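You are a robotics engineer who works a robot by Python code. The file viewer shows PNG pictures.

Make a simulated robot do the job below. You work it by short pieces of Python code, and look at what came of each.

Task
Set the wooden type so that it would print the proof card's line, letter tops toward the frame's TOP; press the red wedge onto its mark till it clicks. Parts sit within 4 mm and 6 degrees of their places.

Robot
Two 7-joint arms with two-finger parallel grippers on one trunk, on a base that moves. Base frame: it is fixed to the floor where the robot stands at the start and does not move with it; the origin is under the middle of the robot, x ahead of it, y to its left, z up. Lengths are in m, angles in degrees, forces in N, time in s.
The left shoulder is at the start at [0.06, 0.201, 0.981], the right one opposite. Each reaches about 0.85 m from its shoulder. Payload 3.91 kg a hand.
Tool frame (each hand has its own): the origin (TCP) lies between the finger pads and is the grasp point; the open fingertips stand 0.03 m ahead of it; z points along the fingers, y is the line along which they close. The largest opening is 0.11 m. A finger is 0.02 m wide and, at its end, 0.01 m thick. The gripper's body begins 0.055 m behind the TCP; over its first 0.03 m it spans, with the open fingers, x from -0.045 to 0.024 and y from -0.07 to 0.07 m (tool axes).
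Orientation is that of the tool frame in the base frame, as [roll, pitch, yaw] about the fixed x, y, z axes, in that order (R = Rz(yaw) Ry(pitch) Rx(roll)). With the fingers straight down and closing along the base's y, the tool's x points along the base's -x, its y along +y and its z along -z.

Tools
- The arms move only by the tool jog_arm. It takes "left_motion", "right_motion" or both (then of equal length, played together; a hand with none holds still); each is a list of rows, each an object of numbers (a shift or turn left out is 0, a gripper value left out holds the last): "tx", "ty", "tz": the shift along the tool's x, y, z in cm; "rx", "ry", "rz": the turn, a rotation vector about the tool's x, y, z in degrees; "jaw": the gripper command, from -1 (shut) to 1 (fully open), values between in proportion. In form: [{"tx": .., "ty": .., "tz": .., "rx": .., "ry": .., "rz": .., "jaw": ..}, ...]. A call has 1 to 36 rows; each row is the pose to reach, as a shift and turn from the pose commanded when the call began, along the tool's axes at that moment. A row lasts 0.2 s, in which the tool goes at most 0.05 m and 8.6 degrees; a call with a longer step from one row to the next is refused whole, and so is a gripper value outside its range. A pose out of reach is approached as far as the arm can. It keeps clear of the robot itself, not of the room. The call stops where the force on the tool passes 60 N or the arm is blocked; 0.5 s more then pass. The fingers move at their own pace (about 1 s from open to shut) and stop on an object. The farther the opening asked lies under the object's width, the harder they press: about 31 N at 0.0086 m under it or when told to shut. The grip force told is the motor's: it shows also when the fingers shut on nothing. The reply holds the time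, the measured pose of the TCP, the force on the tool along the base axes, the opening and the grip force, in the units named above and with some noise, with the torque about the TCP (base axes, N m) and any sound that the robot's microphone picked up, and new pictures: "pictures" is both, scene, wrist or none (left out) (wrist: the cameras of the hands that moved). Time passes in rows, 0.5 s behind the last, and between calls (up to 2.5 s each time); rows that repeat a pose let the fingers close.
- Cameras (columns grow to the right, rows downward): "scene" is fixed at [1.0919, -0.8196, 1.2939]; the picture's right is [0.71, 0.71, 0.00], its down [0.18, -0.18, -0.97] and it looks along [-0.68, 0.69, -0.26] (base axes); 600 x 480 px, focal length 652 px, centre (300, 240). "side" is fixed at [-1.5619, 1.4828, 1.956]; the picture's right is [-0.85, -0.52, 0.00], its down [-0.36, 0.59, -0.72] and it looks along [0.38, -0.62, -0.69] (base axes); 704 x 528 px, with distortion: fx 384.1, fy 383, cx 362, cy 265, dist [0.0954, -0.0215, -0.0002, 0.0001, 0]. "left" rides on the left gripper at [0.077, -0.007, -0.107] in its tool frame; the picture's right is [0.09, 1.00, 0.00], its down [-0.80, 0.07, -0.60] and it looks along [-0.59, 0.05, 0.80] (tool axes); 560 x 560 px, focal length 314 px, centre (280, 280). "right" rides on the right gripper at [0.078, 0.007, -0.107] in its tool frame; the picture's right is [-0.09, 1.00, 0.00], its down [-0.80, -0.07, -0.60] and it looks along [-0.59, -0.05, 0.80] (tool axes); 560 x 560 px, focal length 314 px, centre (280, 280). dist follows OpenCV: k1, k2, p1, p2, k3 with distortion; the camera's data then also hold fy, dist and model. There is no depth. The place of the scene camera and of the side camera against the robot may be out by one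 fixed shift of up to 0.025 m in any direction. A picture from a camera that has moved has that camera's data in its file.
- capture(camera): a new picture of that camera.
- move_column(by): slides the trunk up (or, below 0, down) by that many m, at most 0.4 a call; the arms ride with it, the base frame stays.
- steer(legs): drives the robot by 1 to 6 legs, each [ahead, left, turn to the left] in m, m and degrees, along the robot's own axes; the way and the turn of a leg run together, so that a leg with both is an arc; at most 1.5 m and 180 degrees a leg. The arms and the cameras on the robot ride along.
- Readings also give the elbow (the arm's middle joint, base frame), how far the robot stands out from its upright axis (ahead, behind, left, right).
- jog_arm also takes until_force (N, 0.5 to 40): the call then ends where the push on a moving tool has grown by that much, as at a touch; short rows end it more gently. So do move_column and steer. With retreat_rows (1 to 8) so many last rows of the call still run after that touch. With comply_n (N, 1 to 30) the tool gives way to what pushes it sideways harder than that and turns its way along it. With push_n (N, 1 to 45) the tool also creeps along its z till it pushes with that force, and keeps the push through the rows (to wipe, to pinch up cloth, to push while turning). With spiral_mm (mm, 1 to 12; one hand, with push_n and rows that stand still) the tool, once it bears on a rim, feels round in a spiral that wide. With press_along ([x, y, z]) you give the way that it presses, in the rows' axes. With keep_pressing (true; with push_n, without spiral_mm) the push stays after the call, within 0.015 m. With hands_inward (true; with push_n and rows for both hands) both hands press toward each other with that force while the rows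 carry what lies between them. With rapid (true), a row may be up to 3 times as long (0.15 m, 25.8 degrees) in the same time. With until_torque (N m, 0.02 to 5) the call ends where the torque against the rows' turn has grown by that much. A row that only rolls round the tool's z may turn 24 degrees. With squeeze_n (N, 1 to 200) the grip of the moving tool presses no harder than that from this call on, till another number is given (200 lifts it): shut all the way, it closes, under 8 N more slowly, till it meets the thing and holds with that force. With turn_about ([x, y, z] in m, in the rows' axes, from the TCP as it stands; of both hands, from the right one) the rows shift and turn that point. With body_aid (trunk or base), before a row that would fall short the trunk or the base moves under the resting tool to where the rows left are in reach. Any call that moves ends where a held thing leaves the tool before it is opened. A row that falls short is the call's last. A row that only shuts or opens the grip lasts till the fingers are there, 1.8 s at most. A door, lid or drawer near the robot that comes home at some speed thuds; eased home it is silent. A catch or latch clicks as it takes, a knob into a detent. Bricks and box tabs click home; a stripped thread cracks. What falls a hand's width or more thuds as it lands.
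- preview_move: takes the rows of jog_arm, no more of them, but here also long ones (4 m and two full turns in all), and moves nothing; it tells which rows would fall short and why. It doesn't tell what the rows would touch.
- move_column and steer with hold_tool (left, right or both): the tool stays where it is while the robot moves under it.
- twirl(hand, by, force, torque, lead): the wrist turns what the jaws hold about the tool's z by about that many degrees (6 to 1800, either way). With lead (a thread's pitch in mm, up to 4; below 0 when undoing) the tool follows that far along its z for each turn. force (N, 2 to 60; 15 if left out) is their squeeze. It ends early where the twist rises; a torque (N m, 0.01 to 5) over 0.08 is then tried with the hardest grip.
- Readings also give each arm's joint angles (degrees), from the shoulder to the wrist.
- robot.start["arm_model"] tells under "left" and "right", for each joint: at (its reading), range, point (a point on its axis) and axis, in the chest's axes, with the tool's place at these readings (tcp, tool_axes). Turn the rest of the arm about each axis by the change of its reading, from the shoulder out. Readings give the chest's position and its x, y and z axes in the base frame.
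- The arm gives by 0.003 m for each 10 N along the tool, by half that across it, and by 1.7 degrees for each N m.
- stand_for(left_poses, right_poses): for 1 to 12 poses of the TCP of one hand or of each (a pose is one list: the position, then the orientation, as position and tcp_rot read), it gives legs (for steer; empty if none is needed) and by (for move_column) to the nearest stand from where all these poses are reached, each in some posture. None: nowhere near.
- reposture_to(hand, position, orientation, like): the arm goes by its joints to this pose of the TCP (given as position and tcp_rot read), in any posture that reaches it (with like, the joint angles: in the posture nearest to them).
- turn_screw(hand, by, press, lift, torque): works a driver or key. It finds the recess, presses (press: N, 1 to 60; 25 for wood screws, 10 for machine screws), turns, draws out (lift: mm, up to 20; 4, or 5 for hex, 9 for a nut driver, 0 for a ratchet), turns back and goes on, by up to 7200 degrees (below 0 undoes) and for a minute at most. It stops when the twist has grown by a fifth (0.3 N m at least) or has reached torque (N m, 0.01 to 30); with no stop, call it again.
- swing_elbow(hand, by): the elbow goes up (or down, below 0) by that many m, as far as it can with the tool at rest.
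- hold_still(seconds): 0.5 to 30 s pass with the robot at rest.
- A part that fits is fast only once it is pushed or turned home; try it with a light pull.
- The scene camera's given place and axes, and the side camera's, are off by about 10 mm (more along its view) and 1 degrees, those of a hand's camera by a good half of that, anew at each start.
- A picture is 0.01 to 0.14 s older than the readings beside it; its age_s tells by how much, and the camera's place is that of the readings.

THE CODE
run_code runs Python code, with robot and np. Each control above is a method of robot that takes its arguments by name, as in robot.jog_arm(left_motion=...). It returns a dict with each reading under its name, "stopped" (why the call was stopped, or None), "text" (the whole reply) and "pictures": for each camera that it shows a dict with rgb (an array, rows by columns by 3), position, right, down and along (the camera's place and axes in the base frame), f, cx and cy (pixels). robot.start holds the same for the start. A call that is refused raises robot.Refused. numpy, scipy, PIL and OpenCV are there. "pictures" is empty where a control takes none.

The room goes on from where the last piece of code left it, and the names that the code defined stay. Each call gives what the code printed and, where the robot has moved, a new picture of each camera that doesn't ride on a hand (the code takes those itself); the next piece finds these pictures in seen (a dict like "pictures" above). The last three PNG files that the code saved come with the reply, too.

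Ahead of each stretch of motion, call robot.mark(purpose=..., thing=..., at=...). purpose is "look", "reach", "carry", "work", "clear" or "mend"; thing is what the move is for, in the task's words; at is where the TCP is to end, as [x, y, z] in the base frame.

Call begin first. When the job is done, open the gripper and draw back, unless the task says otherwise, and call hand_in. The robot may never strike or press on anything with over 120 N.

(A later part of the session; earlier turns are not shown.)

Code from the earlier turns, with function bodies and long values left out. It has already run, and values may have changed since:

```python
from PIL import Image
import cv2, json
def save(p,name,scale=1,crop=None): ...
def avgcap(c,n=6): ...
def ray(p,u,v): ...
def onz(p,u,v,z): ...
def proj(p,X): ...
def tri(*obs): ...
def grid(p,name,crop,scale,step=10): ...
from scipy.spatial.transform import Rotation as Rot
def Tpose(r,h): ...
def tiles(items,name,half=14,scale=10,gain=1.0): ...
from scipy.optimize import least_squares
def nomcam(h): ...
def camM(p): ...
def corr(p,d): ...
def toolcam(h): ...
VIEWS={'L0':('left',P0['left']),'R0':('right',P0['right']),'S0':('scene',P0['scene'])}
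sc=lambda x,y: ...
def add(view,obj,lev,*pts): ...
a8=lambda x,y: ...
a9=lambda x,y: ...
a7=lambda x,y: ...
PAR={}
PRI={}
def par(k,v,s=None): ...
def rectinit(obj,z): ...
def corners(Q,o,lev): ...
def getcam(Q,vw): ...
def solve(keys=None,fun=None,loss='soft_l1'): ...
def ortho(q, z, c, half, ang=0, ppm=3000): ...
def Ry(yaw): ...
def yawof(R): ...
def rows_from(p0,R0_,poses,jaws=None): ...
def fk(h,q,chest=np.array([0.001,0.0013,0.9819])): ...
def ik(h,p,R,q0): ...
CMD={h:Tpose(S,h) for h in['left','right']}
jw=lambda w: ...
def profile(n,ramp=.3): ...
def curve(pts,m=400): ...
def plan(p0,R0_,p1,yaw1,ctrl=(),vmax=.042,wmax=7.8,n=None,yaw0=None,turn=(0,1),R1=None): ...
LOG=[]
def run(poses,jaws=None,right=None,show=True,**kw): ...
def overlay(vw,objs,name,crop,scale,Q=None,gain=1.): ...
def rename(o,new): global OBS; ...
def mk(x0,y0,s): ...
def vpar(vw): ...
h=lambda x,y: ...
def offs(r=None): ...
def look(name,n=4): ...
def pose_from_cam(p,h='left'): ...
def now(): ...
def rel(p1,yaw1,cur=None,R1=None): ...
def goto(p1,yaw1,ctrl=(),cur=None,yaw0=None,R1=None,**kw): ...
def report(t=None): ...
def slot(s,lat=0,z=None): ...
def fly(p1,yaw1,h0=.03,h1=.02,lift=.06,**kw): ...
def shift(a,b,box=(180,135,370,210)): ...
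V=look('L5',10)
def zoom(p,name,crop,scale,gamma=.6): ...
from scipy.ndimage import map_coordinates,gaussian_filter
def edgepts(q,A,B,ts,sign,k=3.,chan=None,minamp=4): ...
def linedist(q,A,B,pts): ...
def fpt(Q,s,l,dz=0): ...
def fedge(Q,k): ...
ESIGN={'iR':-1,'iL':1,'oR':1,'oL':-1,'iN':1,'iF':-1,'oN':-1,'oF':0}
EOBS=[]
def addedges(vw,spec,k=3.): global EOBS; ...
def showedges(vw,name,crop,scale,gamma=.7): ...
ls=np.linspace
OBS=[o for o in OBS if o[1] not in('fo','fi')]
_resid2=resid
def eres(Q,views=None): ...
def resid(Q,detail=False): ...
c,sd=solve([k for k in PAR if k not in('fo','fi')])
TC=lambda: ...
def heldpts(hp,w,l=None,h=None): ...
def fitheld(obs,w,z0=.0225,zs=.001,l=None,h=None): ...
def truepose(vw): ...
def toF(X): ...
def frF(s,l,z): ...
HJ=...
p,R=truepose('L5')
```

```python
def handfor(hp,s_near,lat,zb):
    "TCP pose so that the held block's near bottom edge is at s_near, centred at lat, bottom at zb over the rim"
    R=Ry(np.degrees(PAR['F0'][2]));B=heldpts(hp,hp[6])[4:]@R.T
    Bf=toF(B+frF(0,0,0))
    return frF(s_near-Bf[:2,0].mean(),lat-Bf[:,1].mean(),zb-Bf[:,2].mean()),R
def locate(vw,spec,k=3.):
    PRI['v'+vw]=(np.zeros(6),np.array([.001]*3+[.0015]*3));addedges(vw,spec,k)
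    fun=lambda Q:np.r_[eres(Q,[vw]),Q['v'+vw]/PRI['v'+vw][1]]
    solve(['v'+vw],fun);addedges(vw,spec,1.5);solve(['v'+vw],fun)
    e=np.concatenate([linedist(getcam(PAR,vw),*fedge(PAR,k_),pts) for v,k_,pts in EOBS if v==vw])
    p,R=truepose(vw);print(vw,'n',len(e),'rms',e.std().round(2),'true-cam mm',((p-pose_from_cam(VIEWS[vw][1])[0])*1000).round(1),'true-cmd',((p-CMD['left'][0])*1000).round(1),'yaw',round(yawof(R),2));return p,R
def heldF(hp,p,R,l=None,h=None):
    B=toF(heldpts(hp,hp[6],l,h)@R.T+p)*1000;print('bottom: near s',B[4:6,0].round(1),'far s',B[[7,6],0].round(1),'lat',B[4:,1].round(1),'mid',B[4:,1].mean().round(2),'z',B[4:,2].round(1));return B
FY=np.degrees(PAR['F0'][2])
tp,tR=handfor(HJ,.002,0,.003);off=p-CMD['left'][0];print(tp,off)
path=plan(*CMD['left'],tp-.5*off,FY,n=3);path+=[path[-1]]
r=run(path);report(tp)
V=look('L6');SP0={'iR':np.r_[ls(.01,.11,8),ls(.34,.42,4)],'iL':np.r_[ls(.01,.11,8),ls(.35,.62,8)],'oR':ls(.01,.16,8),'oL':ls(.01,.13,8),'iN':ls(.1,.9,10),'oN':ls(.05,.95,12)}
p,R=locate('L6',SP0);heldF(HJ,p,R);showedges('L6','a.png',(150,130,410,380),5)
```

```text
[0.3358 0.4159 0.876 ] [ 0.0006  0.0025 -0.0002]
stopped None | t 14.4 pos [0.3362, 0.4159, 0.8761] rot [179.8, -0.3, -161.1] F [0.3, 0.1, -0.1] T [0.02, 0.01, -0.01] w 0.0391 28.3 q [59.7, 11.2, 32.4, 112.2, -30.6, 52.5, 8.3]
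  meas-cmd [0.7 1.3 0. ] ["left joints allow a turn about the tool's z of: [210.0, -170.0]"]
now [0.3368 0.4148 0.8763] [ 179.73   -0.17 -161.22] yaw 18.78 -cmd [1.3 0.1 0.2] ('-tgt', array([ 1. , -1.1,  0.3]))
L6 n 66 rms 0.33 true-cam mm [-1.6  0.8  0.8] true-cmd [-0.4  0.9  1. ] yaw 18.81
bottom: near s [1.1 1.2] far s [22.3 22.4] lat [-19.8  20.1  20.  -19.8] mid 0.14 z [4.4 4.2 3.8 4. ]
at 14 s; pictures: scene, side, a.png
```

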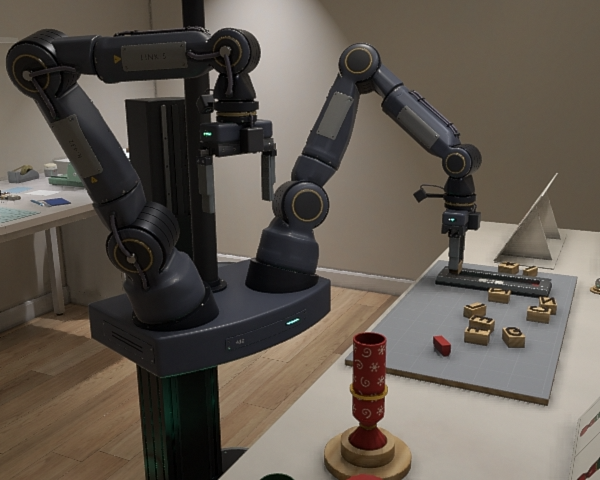

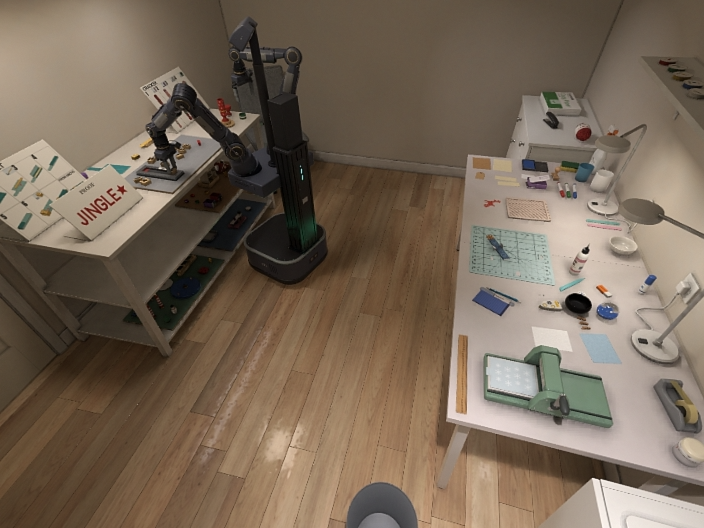

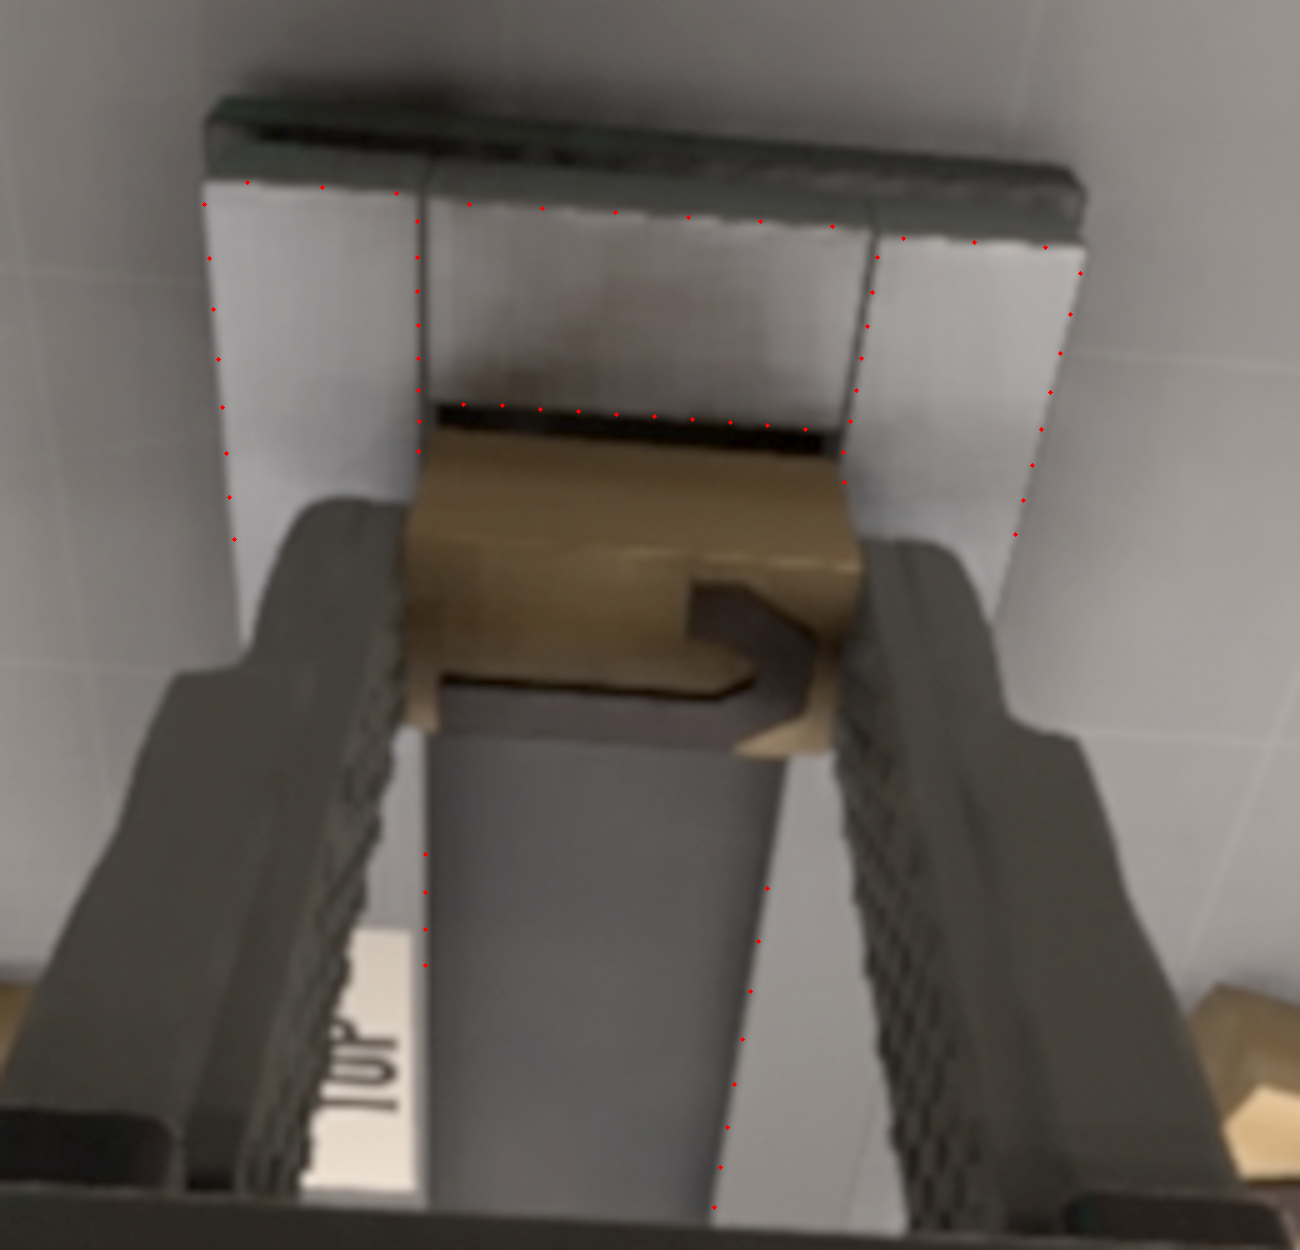

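```python
AX=np.array([np.cos(PAR['F0'][2]),np.sin(PAR['F0'][2]),0]);LT=np.array([-AX[1],AX[0],0]);UP=np.array([0,0,1.])
def steps(ds):
    "rows as (s,lat,z) mm from the commanded pose"
    p,R=CMD['left'];return [(p+(AX*a+LT*b+UP*c)/1000,R) for a,b,c in ds]
path=steps([(.5,-.1,-z) for z in (1.5,3.5,5.5,8,10.5,12.5,14,15.5,17,18)])
r=run(path,until_force=4);report()
V=look('L7');SP1={'iR':np.r_[ls(.01,.07,6),ls(.3,.38,4)],'iL':np.r_[ls(.01,.07,6),ls(.3,.55,8)],'oR':ls(.01,.1,8),'oL':ls(.01,.08,8),'oN':ls(.05,.95,12)}
p,R=locate('L7',SP1,4);heldF(HJ,p,R);showedges('L7','a.png',(150,130,410,380),5)
```

```text
stopped stopped in row 10 (left hand): the force on the tool changed by as much as was asked; the commanded pose now lies on the row's line, as far along as the tool got | t 16.8 pos [0.3354, 0.4145, 0.8627] rot [179.7, -0.3, -161.0] F [-0.3, 1.5, -1.1] T [0.04, 0.04, 0.0] w 0.0391 28.6 q [59.2, 12.7, 31.5, 113.3, -32.3, 50.5, 9.9]
  meas-cmd [-0.6 -0.2  4.6] ["left joints allow a turn about the tool's z of: [210.0, -170.0]", "stopped in row 10 (left hand): the force on the tool changed by as much as was asked; the commanded pose now lies on the row's line, as far along as the tool got"]
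now [0.335  0.4141 0.8644] [ 179.66   -0.25 -161.18] yaw 18.82 -cmd [-0.4 -0.4  1.7] 
L7 n 52 rms 0.31 true-cam mm [-1.1  0.3 -0.6] true-cmd [-1.5 -0.1  1.1] yaw 18.84
bottom: near s [-0.5 -0.4] far s [20.7 20.8] lat [-20.4  19.4  19.4 -20.5] mid -0.53 z [-8.8 -9.  -9.4 -9.2]
at 17 s; pictures: scene, side, a.png
```

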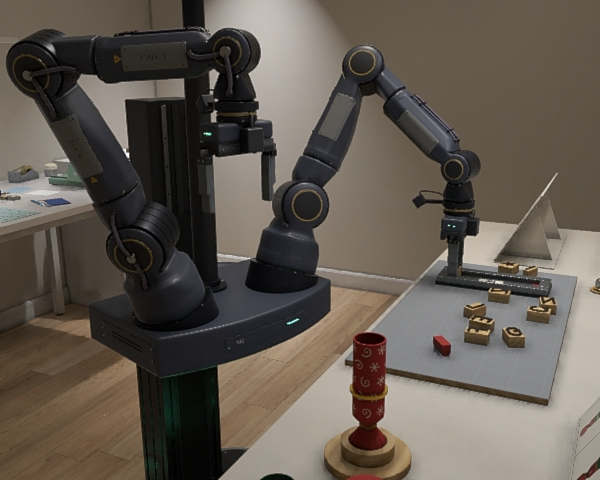

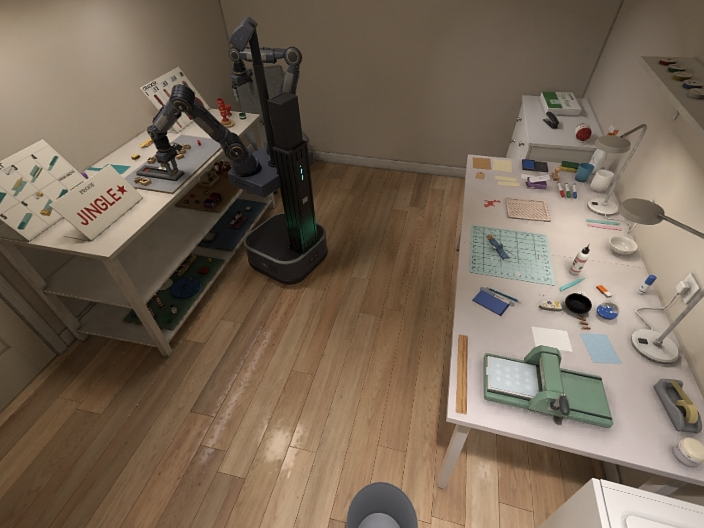

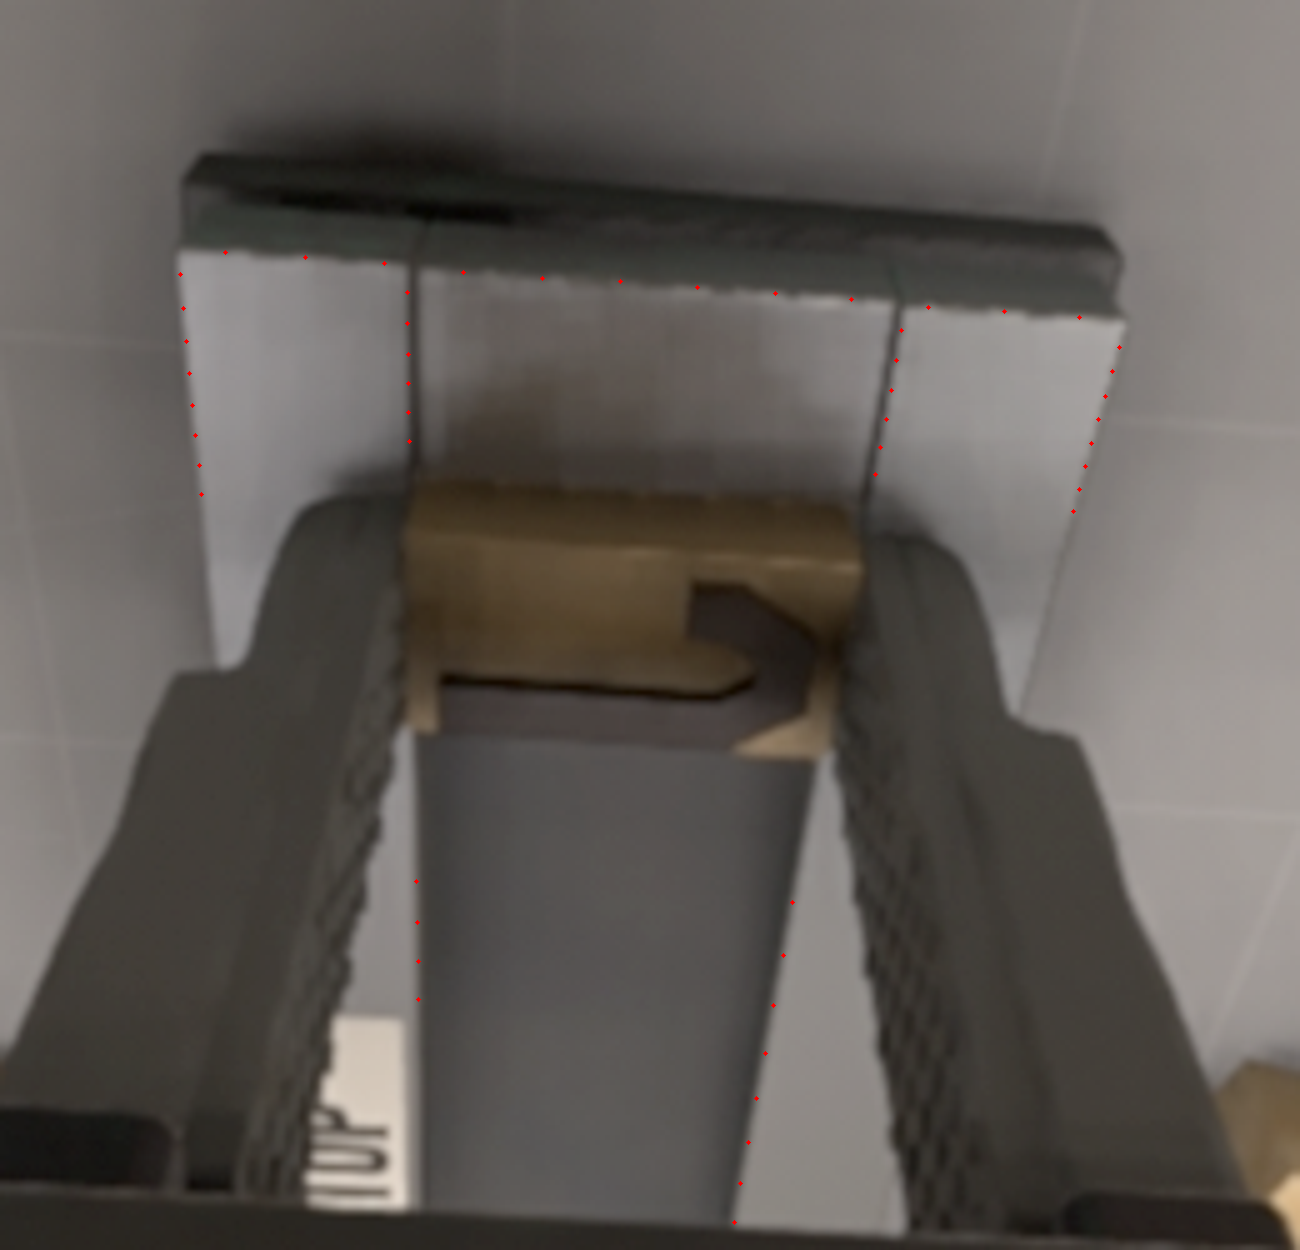

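```python
CMD['left']=(np.r_[path[-1][0][:2],.863],path[-1][1])
def run(poses,jaws=None,show=True,**kw):
    p0=CMD['left'][0].copy()
    r=robot.jog_arm(left_motion=rows_from(*CMD['left'],poses,jaws),**kw);LOG.append(r)
    if r['stopped']:
        m=np.array(r['left_position']);pts=[p0]+[p for p,_ in poses];best=None
        for i in range(len(poses)):
            a,b=pts[i],pts[i+1];t=np.clip((m-a)@(b-a)/max(1e-12,(b-a)@(b-a)),0,1);x=a+(b-a)*t;d=np.linalg.norm(x-m)
            if best is None or d<best[0]:best=(d,x,poses[i][1])
        CMD['left']=best[1:]
    else: CMD['left']=(np.array(poses[-1][0]),poses[-1][1])
    if show:
        print('stopped',(r['stopped'] or '')[:60],'| t',r['t'],'pos',r['left_position'],'rot',r['left_tcp_rot'],'F',r['left_force'],'T',r['left_wrist_torque'],'w',r['left_grip_width'],r['left_grip_force'],'q',r['left_joint angles'])
        print('  meas-cmd',np.round((np.array(r['left_position'])-CMD['left'][0])*1000,1),[l for l in r['text'].split('\n') if not l.startswith(('left_','right_','t:','trunk','robot x','stands','chest','stopped'))])
    return r
def release(thing,w=.05):
    robot.mark(purpose='clear',thing=thing,at=list(CMD['left'][0]+[0,0,.03]))
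TOP={'J':-90.3,'I':-95.5,'N':-60.2,'G':-46.2,'L':79.9,'E':-170.5,'*':-85.9}
def gyaw(o):
    y=np.degrees(PAR[o][2])+90;t=TOP[o]+90
    return y+180*round((t-y)/180)
def hop(p1,yaw1,lift=.035,h1=.015,**kw):
    p0=CMD['left'][0];p1=np.array(p1);d=p1-p0
    ctrl=[p0+[0,0,lift*.7],p0+[0,0,lift],p0+d*[.05,.05,0]+[0,0,lift*1.2],p1-d*[.1,.1,0]+[0,0,h1*1.3],p1+[0,0,h1]]
    return plan(*CMD['left'],p1,yaw1,ctrl=ctrl,**kw)
def leave_to(o,thing,prev,yaw=None,w=.052,z=.878,lift=.04,yaw0=None,turn=(.2,.95),vmax=.036):
    b=PAR[o];yaw=gyaw(o) if yaw is None else yaw
    robot.mark(purpose='clear',thing=prev,at=list(CMD['left'][0]+[0,0,.03]))
    path=hop([b[0],b[1],z],yaw,lift=lift,turn=turn,vmax=vmax,yaw0=yaw0)
    run([CMD['left']],[jw(.05)])
    robot.mark(purpose='reach',thing=thing,at=[b[0],b[1],.855])
    return run(path,[jw(w)]*len(path))
b=PAR['I'];pp=hop([b[0],b[1],.878],gyaw('I'),lift=.04,turn=(.2,.95),vmax=.036);print(gyaw('I'),np.array([np.r_[p,yawof(R)] for p,R in pp]).round(4))
r=leave_to('I','the I type block','the J type block');report()
V=look('L8');overlay('L8',['I','*'],'a.png',(170,110,400,330),6,gain=1.4);save(V,'b.png',2)
```

```text
-5.479209179102725 [[ 0.336   0.4147  0.8687 19.1274]
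 [ 0.3379  0.4172  0.8878 19.1274]
 [ 0.3545  0.439   0.8998 16.856 ]
 [ 0.3739  0.4646  0.9011 11.8085]
 [ 0.3934  0.4901  0.8997  6.761 ]
 [ 0.4127  0.5156  0.8966  1.7135]
 [ 0.4312  0.5398  0.8914 -3.1426]
 [ 0.4418  0.5538  0.8833 -5.4792]
 [ 0.4428  0.5552  0.878  -5.4792]]
stopped  | t 18.2 pos [0.3361, 0.4123, 0.8643] rot [-179.9, 0.0, -161.0] F [0.1, -0.4, -0.7] T [0.02, 0.01, 0.02] w 0.0502 0.1 q [59.4, 12.7, 31.6, 113.2, -31.8, 50.2, 9.3]
  meas-cmd [ 0.1 -2.4  1.3] ["left joints allow a turn about the tool's z of: [210.0, -170.0]"]
stopped  | t 20.5 pos [0.4412, 0.5551, 0.8793] rot [180.0, 0.0, 174.6] F [0.0, 0.1, 1.1] T [-0.01, 0.01, -0.02] w 0.052 0.1 q [57.2, 34.7, 32.8, 71.2, -37.4, 71.0, -26.3]
  meas-cmd [-1.6 -0.1  1.3] ["left joints allow a turn about the tool's z of: [160.0, -250.0]"]
now [0.4417 0.555  0.8792] [-179.99   -0.04  174.5 ] yaw -5.5 -cmd [-1.1 -0.2  1.2]
at 20 s; pictures: scene, side, a.png, b.png
```

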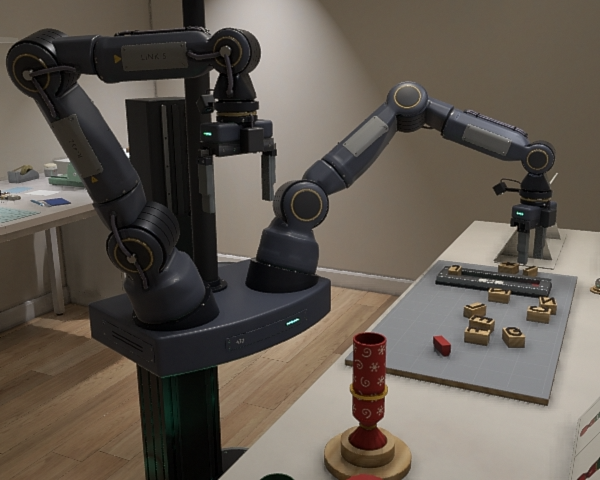

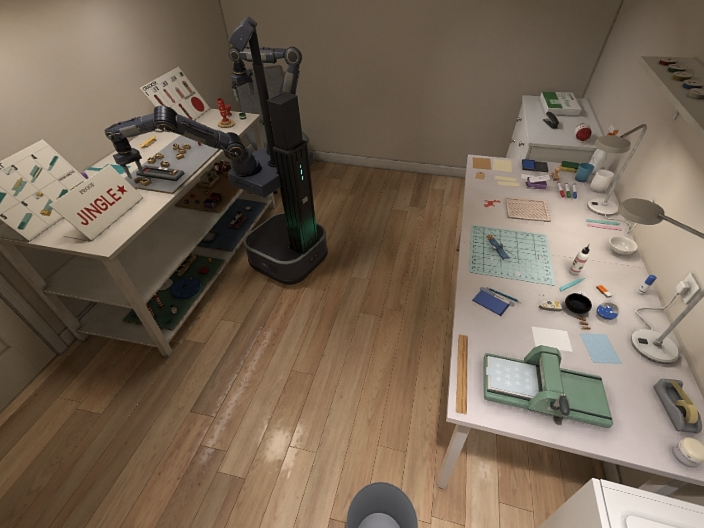

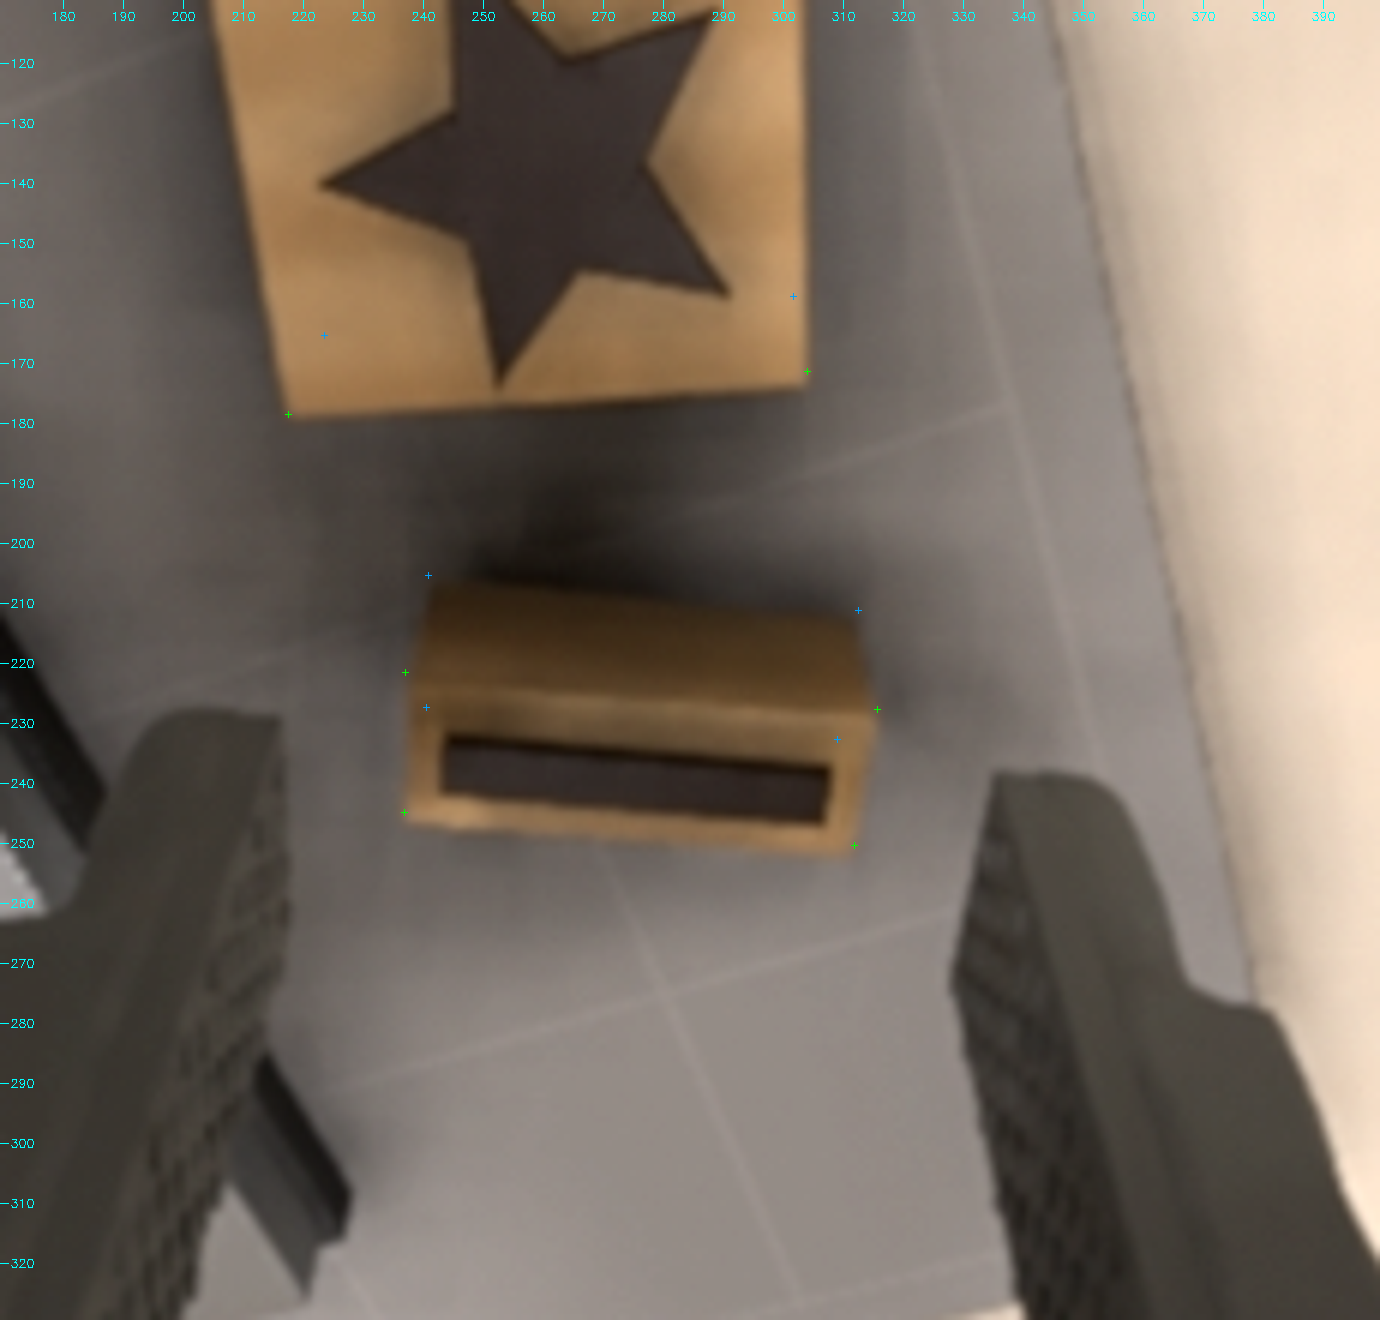

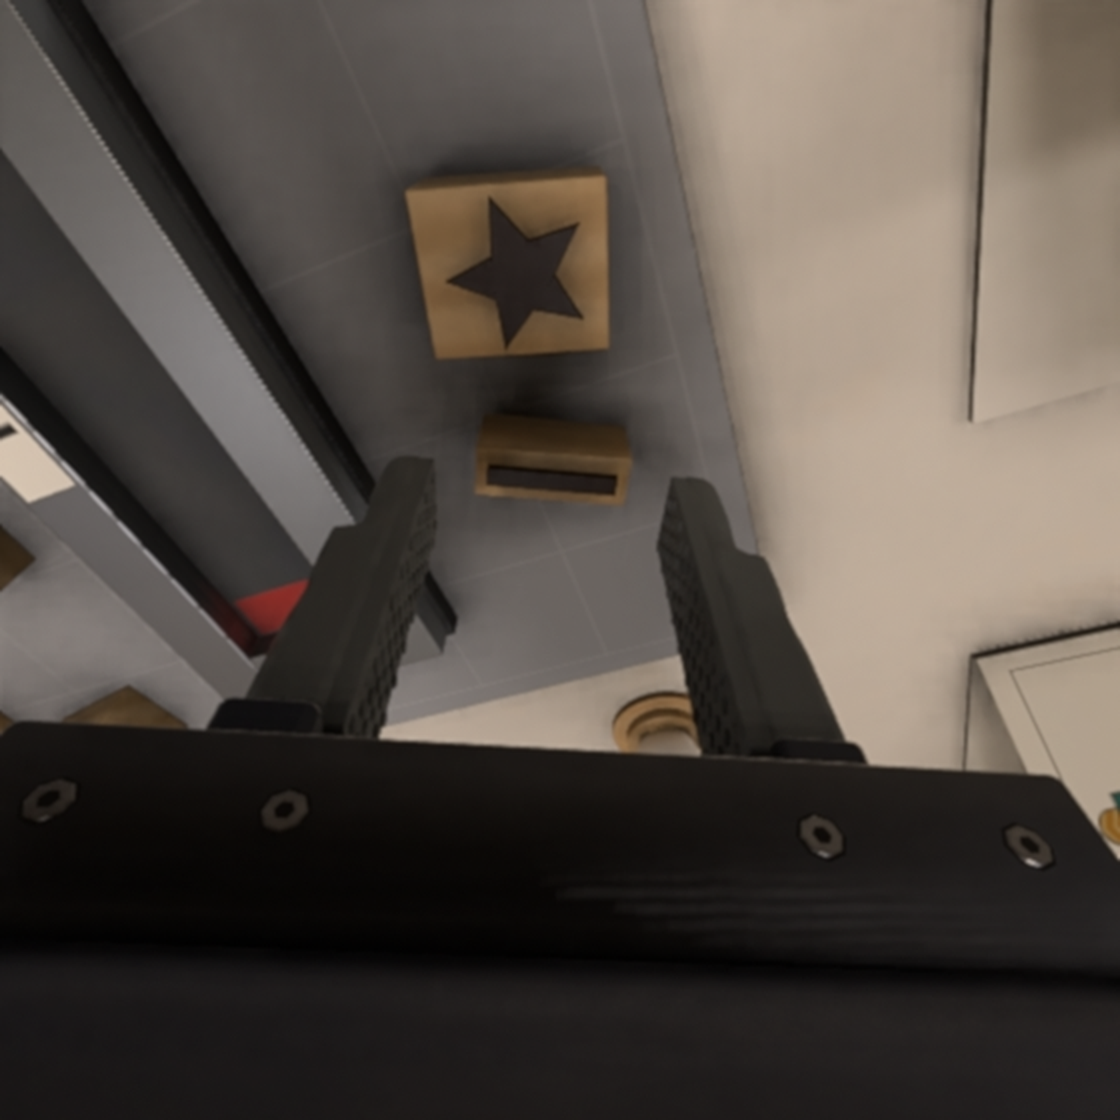

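```python
g=mk(170,110,6)
add('L8','I','t',g(409,682),g(878,720),g(849,857),g(404,823));add('L8','I','b',g(431,582),g(853,617))
add('L8','*','t',g(287,419),g(807,384),(202.5,94.5),(303,86.8))
PRI['vL8']=(np.zeros(6),np.array([.0008]*3+[.0015]*3))
def refit(objs,vw):
    PRI['v'+vw]=(np.zeros(6),np.array([.0008]*3+[.0015]*3))
    solve(list(objs)+['v'+vw]);print({o:np.r_[PAR[o][:2],np.degrees(PAR[o][2]),PAR[o][3]].round(4) for o in objs},[d[1:] for d in resid(PAR,True) if d[0]==vw and np.abs(d[-1]).max()>.9])
    p,R=truepose(vw);print('true',p,'true-cmd',((p-CMD['left'][0])*1000).round(1),'yaw',round(yawof(R),2));return p,R
p,R=refit(['I','*'],'L8')
def grasp(o,p,back=0.,side=0.,yaw=None,w=.052,k=.6,zg=.8549,squeeze=.030):
    b=PAR[o];yaw=gyaw(o) if yaw is None else yaw;R=Ry(yaw)
    tgt=np.array([b[0],b[1],zg])-R[:,0]*back+R[:,1]*side;off=p-CMD['left'][0]
    t=tgt-k*off
    path=plan(*CMD['left'],t,yaw,ctrl=[t+[0,0,.014]],n=5,yaw0=yaw+(yawof(CMD['left'][1])-yaw+180)%360-180)
    path+=[path[-1]]*2
    r=run(path,[jw(w)]*6+[jw(squeeze)]);print('read-tgt',((np.array(r['left_position'])-tgt)*1000).round(1));report(tgt);return r
r=grasp('I',p,back=.0035)
V=look('L9');zoom(V,'a.png',(200,190,350,300),8)
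```

```text
{'I': array([ 0.4431,  0.555 , 84.2995,  0.0139]), '*': array([ 0.3939,  0.5478, 93.2144,  0.034 ])} []
true [0.4409 0.5549 0.8793] true-cmd [-1.9 -0.3  1.3] yaw -5.48
stopped  | t 22.5 pos [0.448, 0.5534, 0.8557] rot [-179.8, -0.1, 174.0] F [1.2, -0.6, 0.9] T [0.0, -0.04, 0.0] w 0.0391 27.6 q [56.4, 37.4, 31.6, 71.2, -38.5, 68.7, -25.7]
  meas-cmd [ 0.3 -1.4  1.6] ["left joints allow a turn about the tool's z of: [160.0, -250.0]"]
read-tgt [ 1.5 -1.3  0.8]
now [0.4485 0.5534 0.8562] [-179.98   -0.1   174.04] yaw -5.96 -cmd [ 0.8 -1.4  2.1] ('-tgt', array([ 2. , -1.3,  1.3]))
at 23 s; pictures: scene, side, a.png
```

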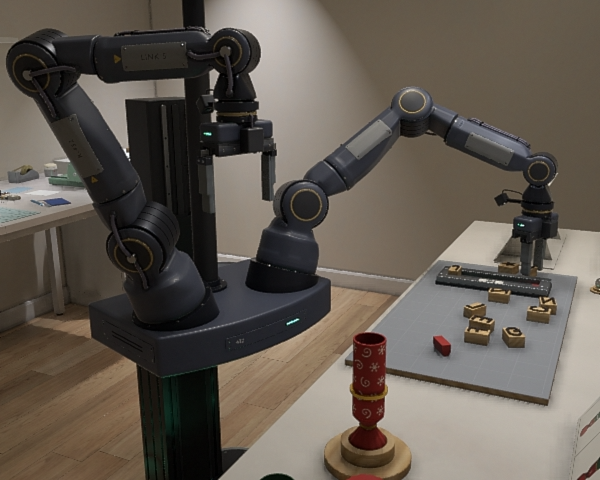

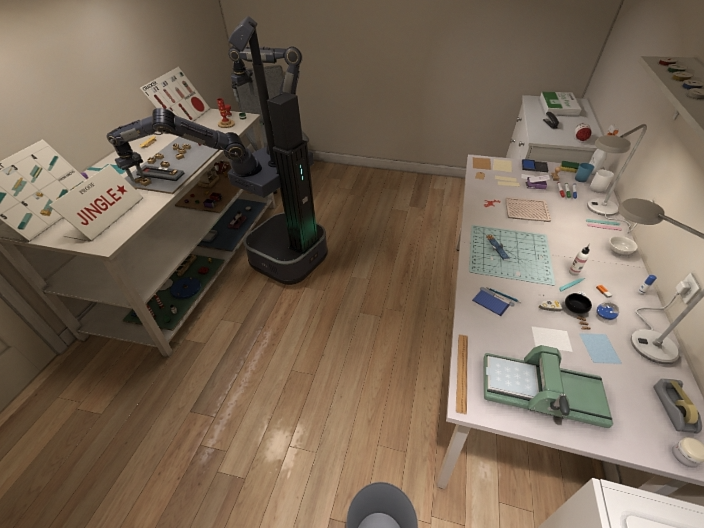

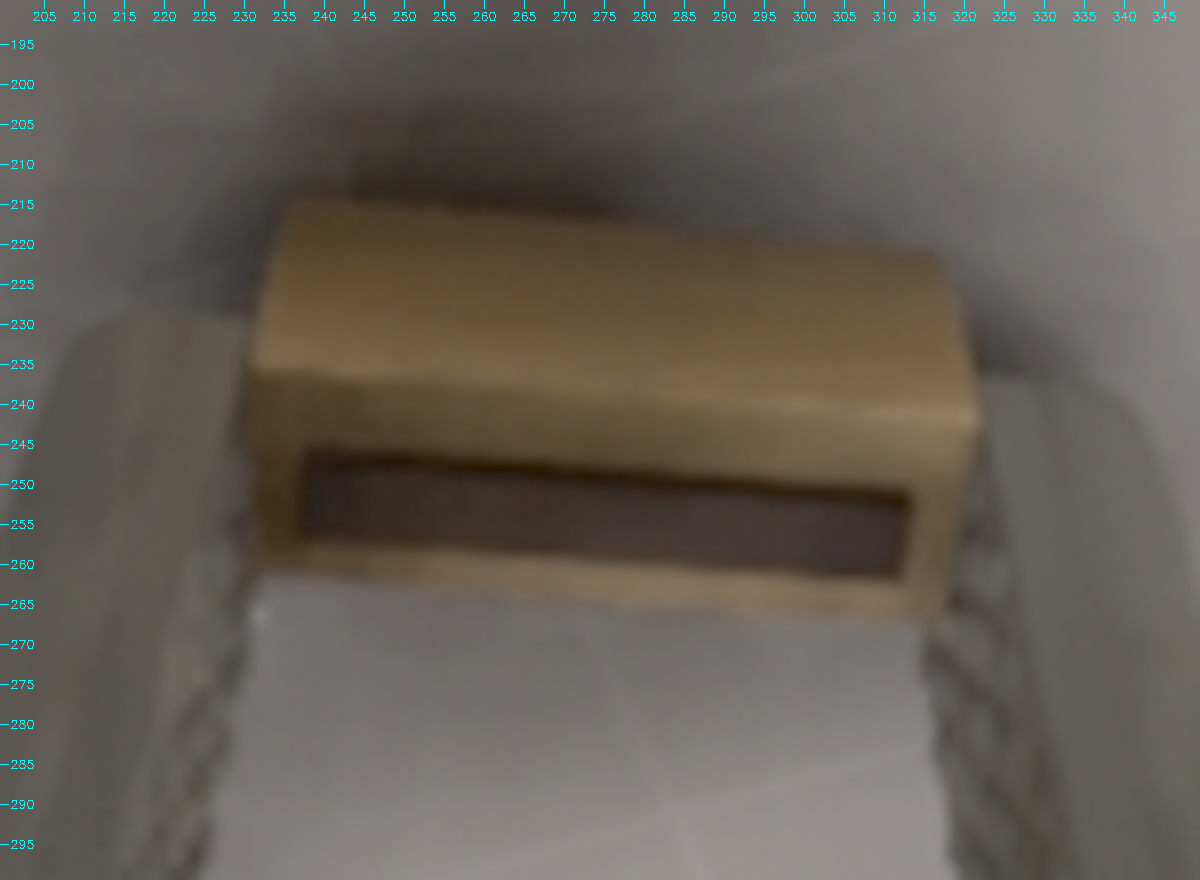

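```python
CMD['left']=(CMD['left'][0]+[0,-.0005,.001],CMD['left'][1])
HI=fitheld({0:(230.4,235.6),1:(322.1,242.3),2:(317.8,267.3),3:(230.7,261),4:(235.7,214),5:(316.7,221)},PAR['I'][3],z0=.0232)
def carry(hp,s_near,thing,zb=.004,lift=.05,yaw0=None,yaw1=None,turn=(.1,.9),vmax=.036,dry=False):
    tp,tR=handfor(hp,s_near,0,zb);y1=FY if yaw1 is None else yaw1
    a=tp+[0,0,.009]+AX*.002
    path=hop(a,y1,lift=lift,h1=.014,turn=turn,vmax=vmax,yaw0=yaw0)
    path+=[(tp+(a-tp)*f,Ry(y1)) for f in(.6,.25,0,0)]
    if dry: print(np.array([np.r_[p,yawof(R)] for p,R in path]).round(4));return
    robot.mark(purpose='carry',thing=thing,at=list(tp-[0,0,.014]))
    r=run(path);report(tp);return tp
carry(HI,.0212+.005,'the I type block',dry=True)
tp=carry(HI,.0212+.005,'the I type block')
V=look('L10')
SP={'iR':np.r_[ls(.01,.08,6),ls(.42,.5,4)],'iL':np.r_[ls(.01,.08,6),ls(.45,.75,8)],'oR':ls(.01,.25,10),'oL':ls(.01,.22,10),'oN':ls(.05,.95,12)}
p,R=locate('L10',SP,5);heldF(HI,p,R);showedges('L10','a.png',(150,70,410,380),4)
```

```text
held mm [ 4.21 -0.   23.01] deg [0.28 1.2  0.08] w 13.6 res [ 0.2 -0.4 -0.  -0.2 -0.8 -0.1  0.1  0.2 -0.3  0.5  0.9 -0. ]
[[ 0.4477  0.5543  0.862  -5.7005]
 [ 0.4463  0.5523  0.8855 -3.9787]
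 [ 0.4311  0.5296  0.9028  1.3421]
 [ 0.4122  0.5014  0.9056  6.7135]
 [ 0.3932  0.473   0.9045 12.0849]
 [ 0.3745  0.4451  0.9005 17.4057]
 [ 0.3621  0.4266  0.8928 19.1274]
 [ 0.3607  0.4244  0.8867 19.1274]
 [ 0.3599  0.4242  0.8831 19.1274]
 [ 0.3592  0.4239  0.8799 19.1274]
 [ 0.3588  0.4238  0.8777 19.1274]
 [ 0.3588  0.4238  0.8777 19.1274]]
stopped  | t 25.0 pos [0.3593, 0.422, 0.8783] rot [179.8, 0.0, -161.0] F [-0.6, 0.8, -0.2] T [0.02, 0.0, 0.0] w 0.0391 27.5 q [56.0, 14.5, 30.6, 107.6, -31.6, 54.5, 9.6]
  meas-cmd [ 0.5 -1.8  0.6] ["left joints allow a turn about the tool's z of: [210.0, -170.0]"]
now [0.36   0.4238 0.8783] [ 179.85    0.09 -161.14] yaw 18.86 -cmd [1.3 0.  0.7] ('-tgt', array([1.3, 0. , 0.7]))
L10 n 51 rms 0.22 true-cam mm [-0.3 -0.3  0.1] true-cmd [ 1.  -0.3  0.7] yaw 18.9
bottom: near s [27.  27.2] far s [40.6 40.8] lat [-20.4  19.5  19.4 -20.4] mid -0.48 z [4.9 4.8 4.5 4.6]
at 25 s; pictures: scene, side, a.png
```

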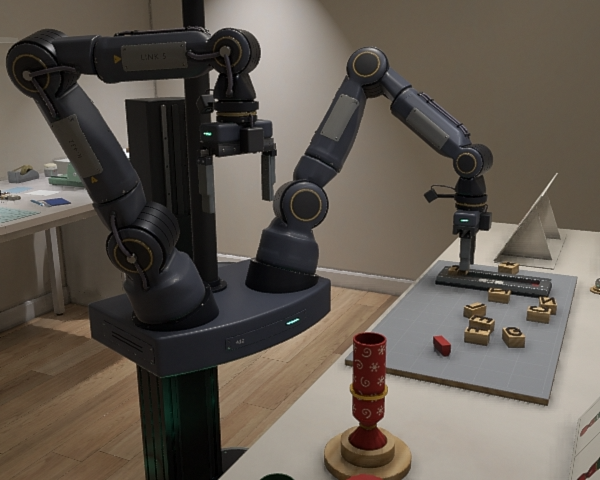

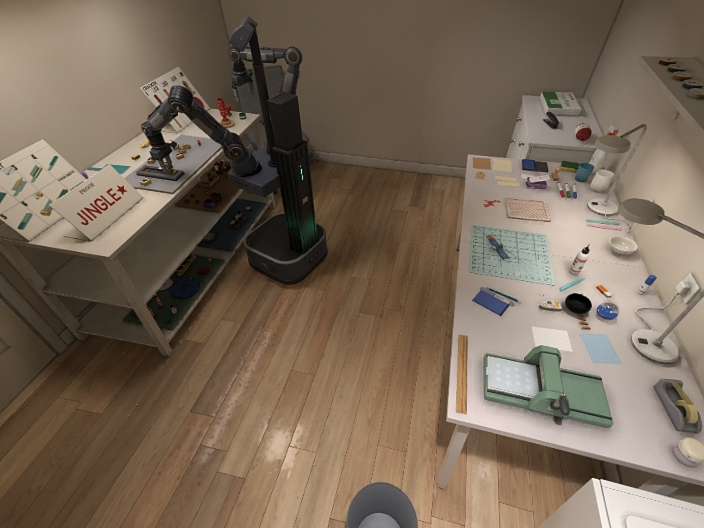

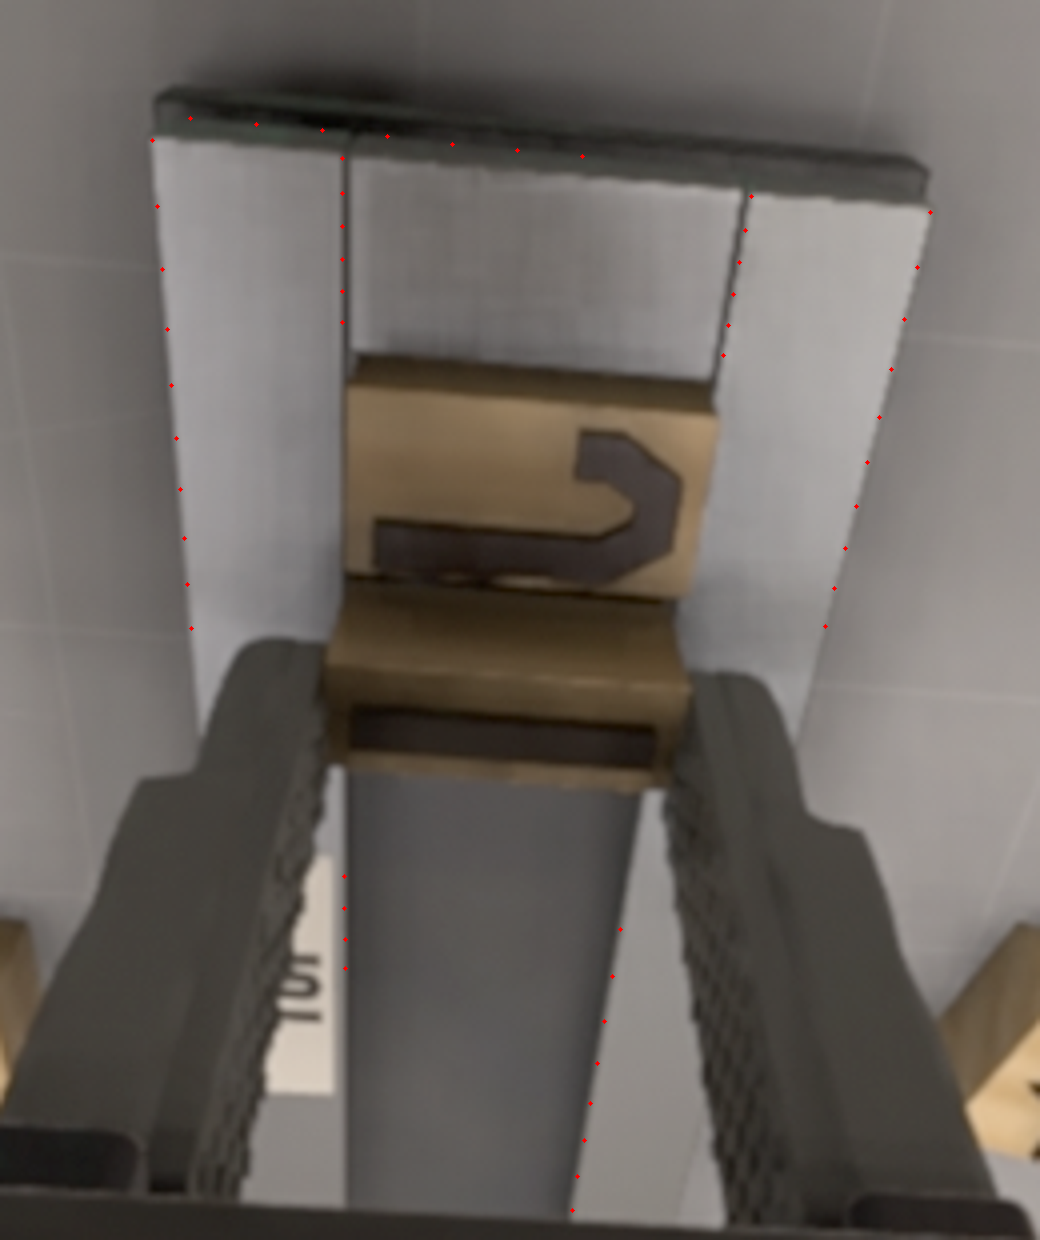

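```python
def locate(vw,spec,k=7.,show=None):
    PAR['v'+vw]=np.zeros(6);PRI['v'+vw]=(np.zeros(6),np.array([.0012]*3+[.0015]*3));addedges(vw,spec,k)
    fun=lambda Q:np.r_[eres(Q,[vw]),Q['v'+vw]/PRI['v'+vw][1]]
    solve(['v'+vw],fun);addedges(vw,spec,2.);solve(['v'+vw],fun)
    e=np.concatenate([linedist(getcam(PAR,vw),*fedge(PAR,k_),pts) for v,k_,pts in EOBS if v==vw])
    p,R=truepose(vw);print(vw,'n',len(e),'rms',e.std().round(2),'true-cam mm',((p-pose_from_cam(VIEWS[vw][1])[0])*1000).round(1),'true-cmd',((p-CMD['left'][0])*1000).round(1),'yaw',round(yawof(R),2));return p,R
p,R=locate('L10',SP,8);heldF(HI,p,R);showedges('L10','a.png',(150,70,410,380),4)
def topF(vw,pts,z=.0096): 
    q=getcam(PAR,vw);return (toF(np.array([onz(q,u,v,PAR['zm'][0]+PAR['fh'][0]+z) for u,v in pts]))*1000)[:,:2].round(1)
g=mk(150,70,4)
print(topF('L10',[g(347,380),g(719,411),g(697,598),g(345,574)]))
```

```text
L10 n 56 rms 0.24 true-cam mm [-2.2 -1.   0. ] true-cmd [-0.9 -1.   0.7] yaw 18.89
bottom: near s [25.  25.2] far s [38.6 38.8] lat [-20.4  19.5  19.4 -20.4] mid -0.49 z [4.9 4.8 4.5 4.6]
[[ -0.1 -19.5]
 [ -0.1  20. ]
 [ 21.6  21.3]
 [ 21.9 -19.7]]
at 25 s; pictures: a.png
```

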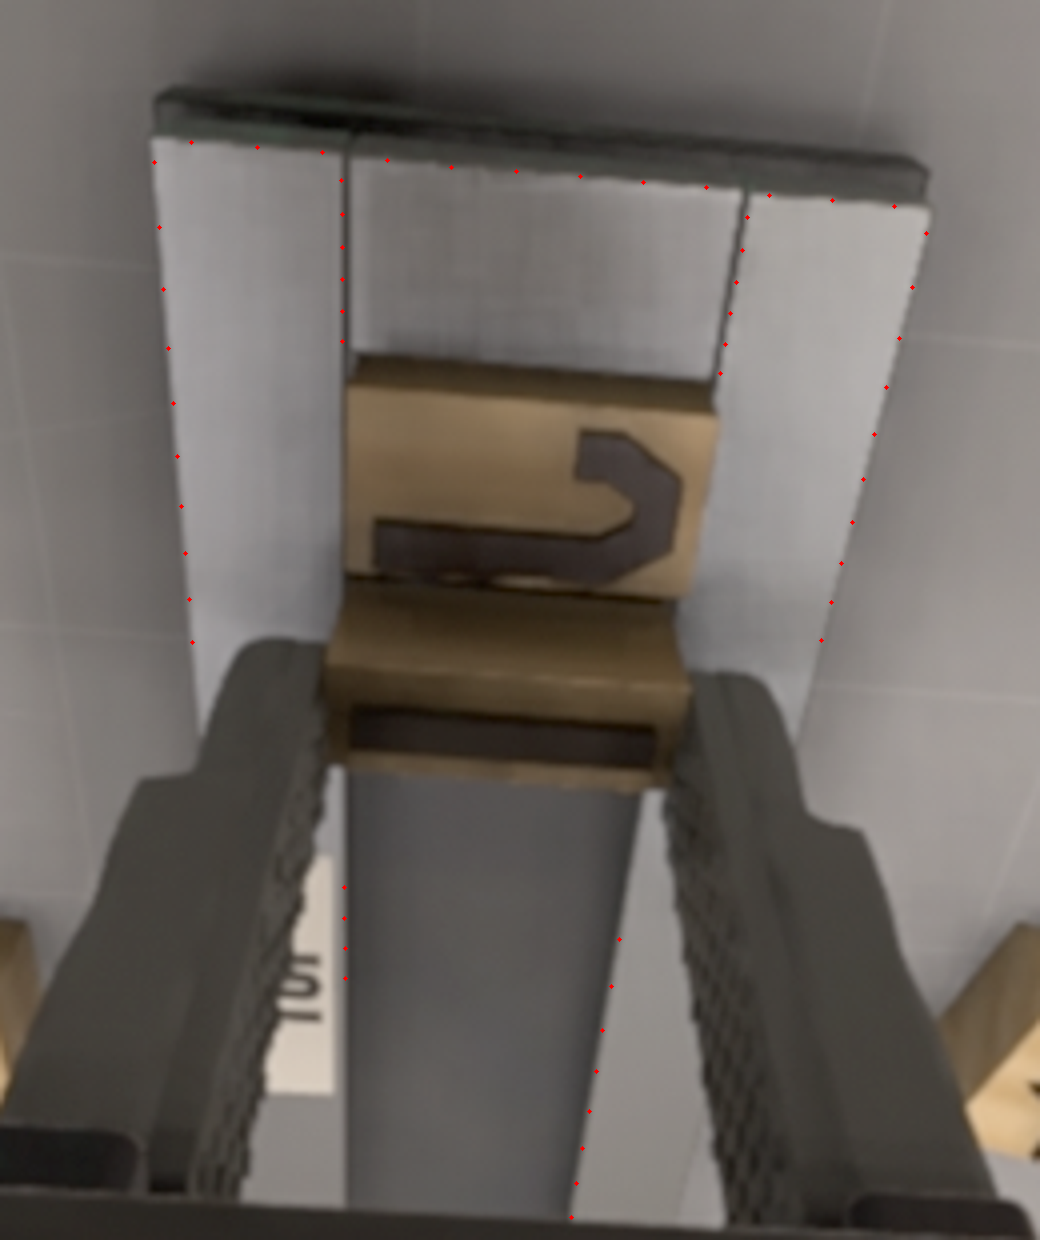

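```python
path=steps([(0,.6,-1.5),(-.2,.7,-3.5),(-.4,.7,-6),(-1,.6,-8.5),(-1.9,.5,-11),(-2.8,.5,-13),(-3.2,.5,-14.5),(-3.3,.5,-16),(-3.3,.5,-17.5),(-3.3,.5,-19)])
r=run(path,until_force=4)
V=look('L11');SP['oR']=ls(.01,.18,10);SP['oL']=ls(.01,.16,10)
p,R=locate('L11',SP,8);heldF(HI,p,R);showedges('L11','a.png',(150,70,410,380),4)
```

```text
stopped stopped in row 6 (left hand): the force on the tool changed  | t 26.7 pos [0.3571, 0.4238, 0.8667] rot [179.8, 0.0, -161.0] F [-0.7, -0.1, 0.6] T [0.02, 0.0, 0.0] w 0.0391 27.8 q [55.9, 15.5, 29.9, 108.3, -32.7, 52.9, 10.2]
  meas-cmd [ 0.2  0.1 -0.1] ["left joints allow a turn about the tool's z of: [210.0, -170.0]"]
L11 n 53 rms 0.26 true-cam mm [-1.6  0.4 -0.4] true-cmd [-0.1 -0.3  1.2] yaw 18.92
bottom: near s [24.2 24.4] far s [37.8 38. ] lat [-19.5  20.3  20.2 -19.6] mid 0.36 z [-5.5 -5.6 -5.9 -5.8]
at 27 s; pictures: scene, side, a.png
```

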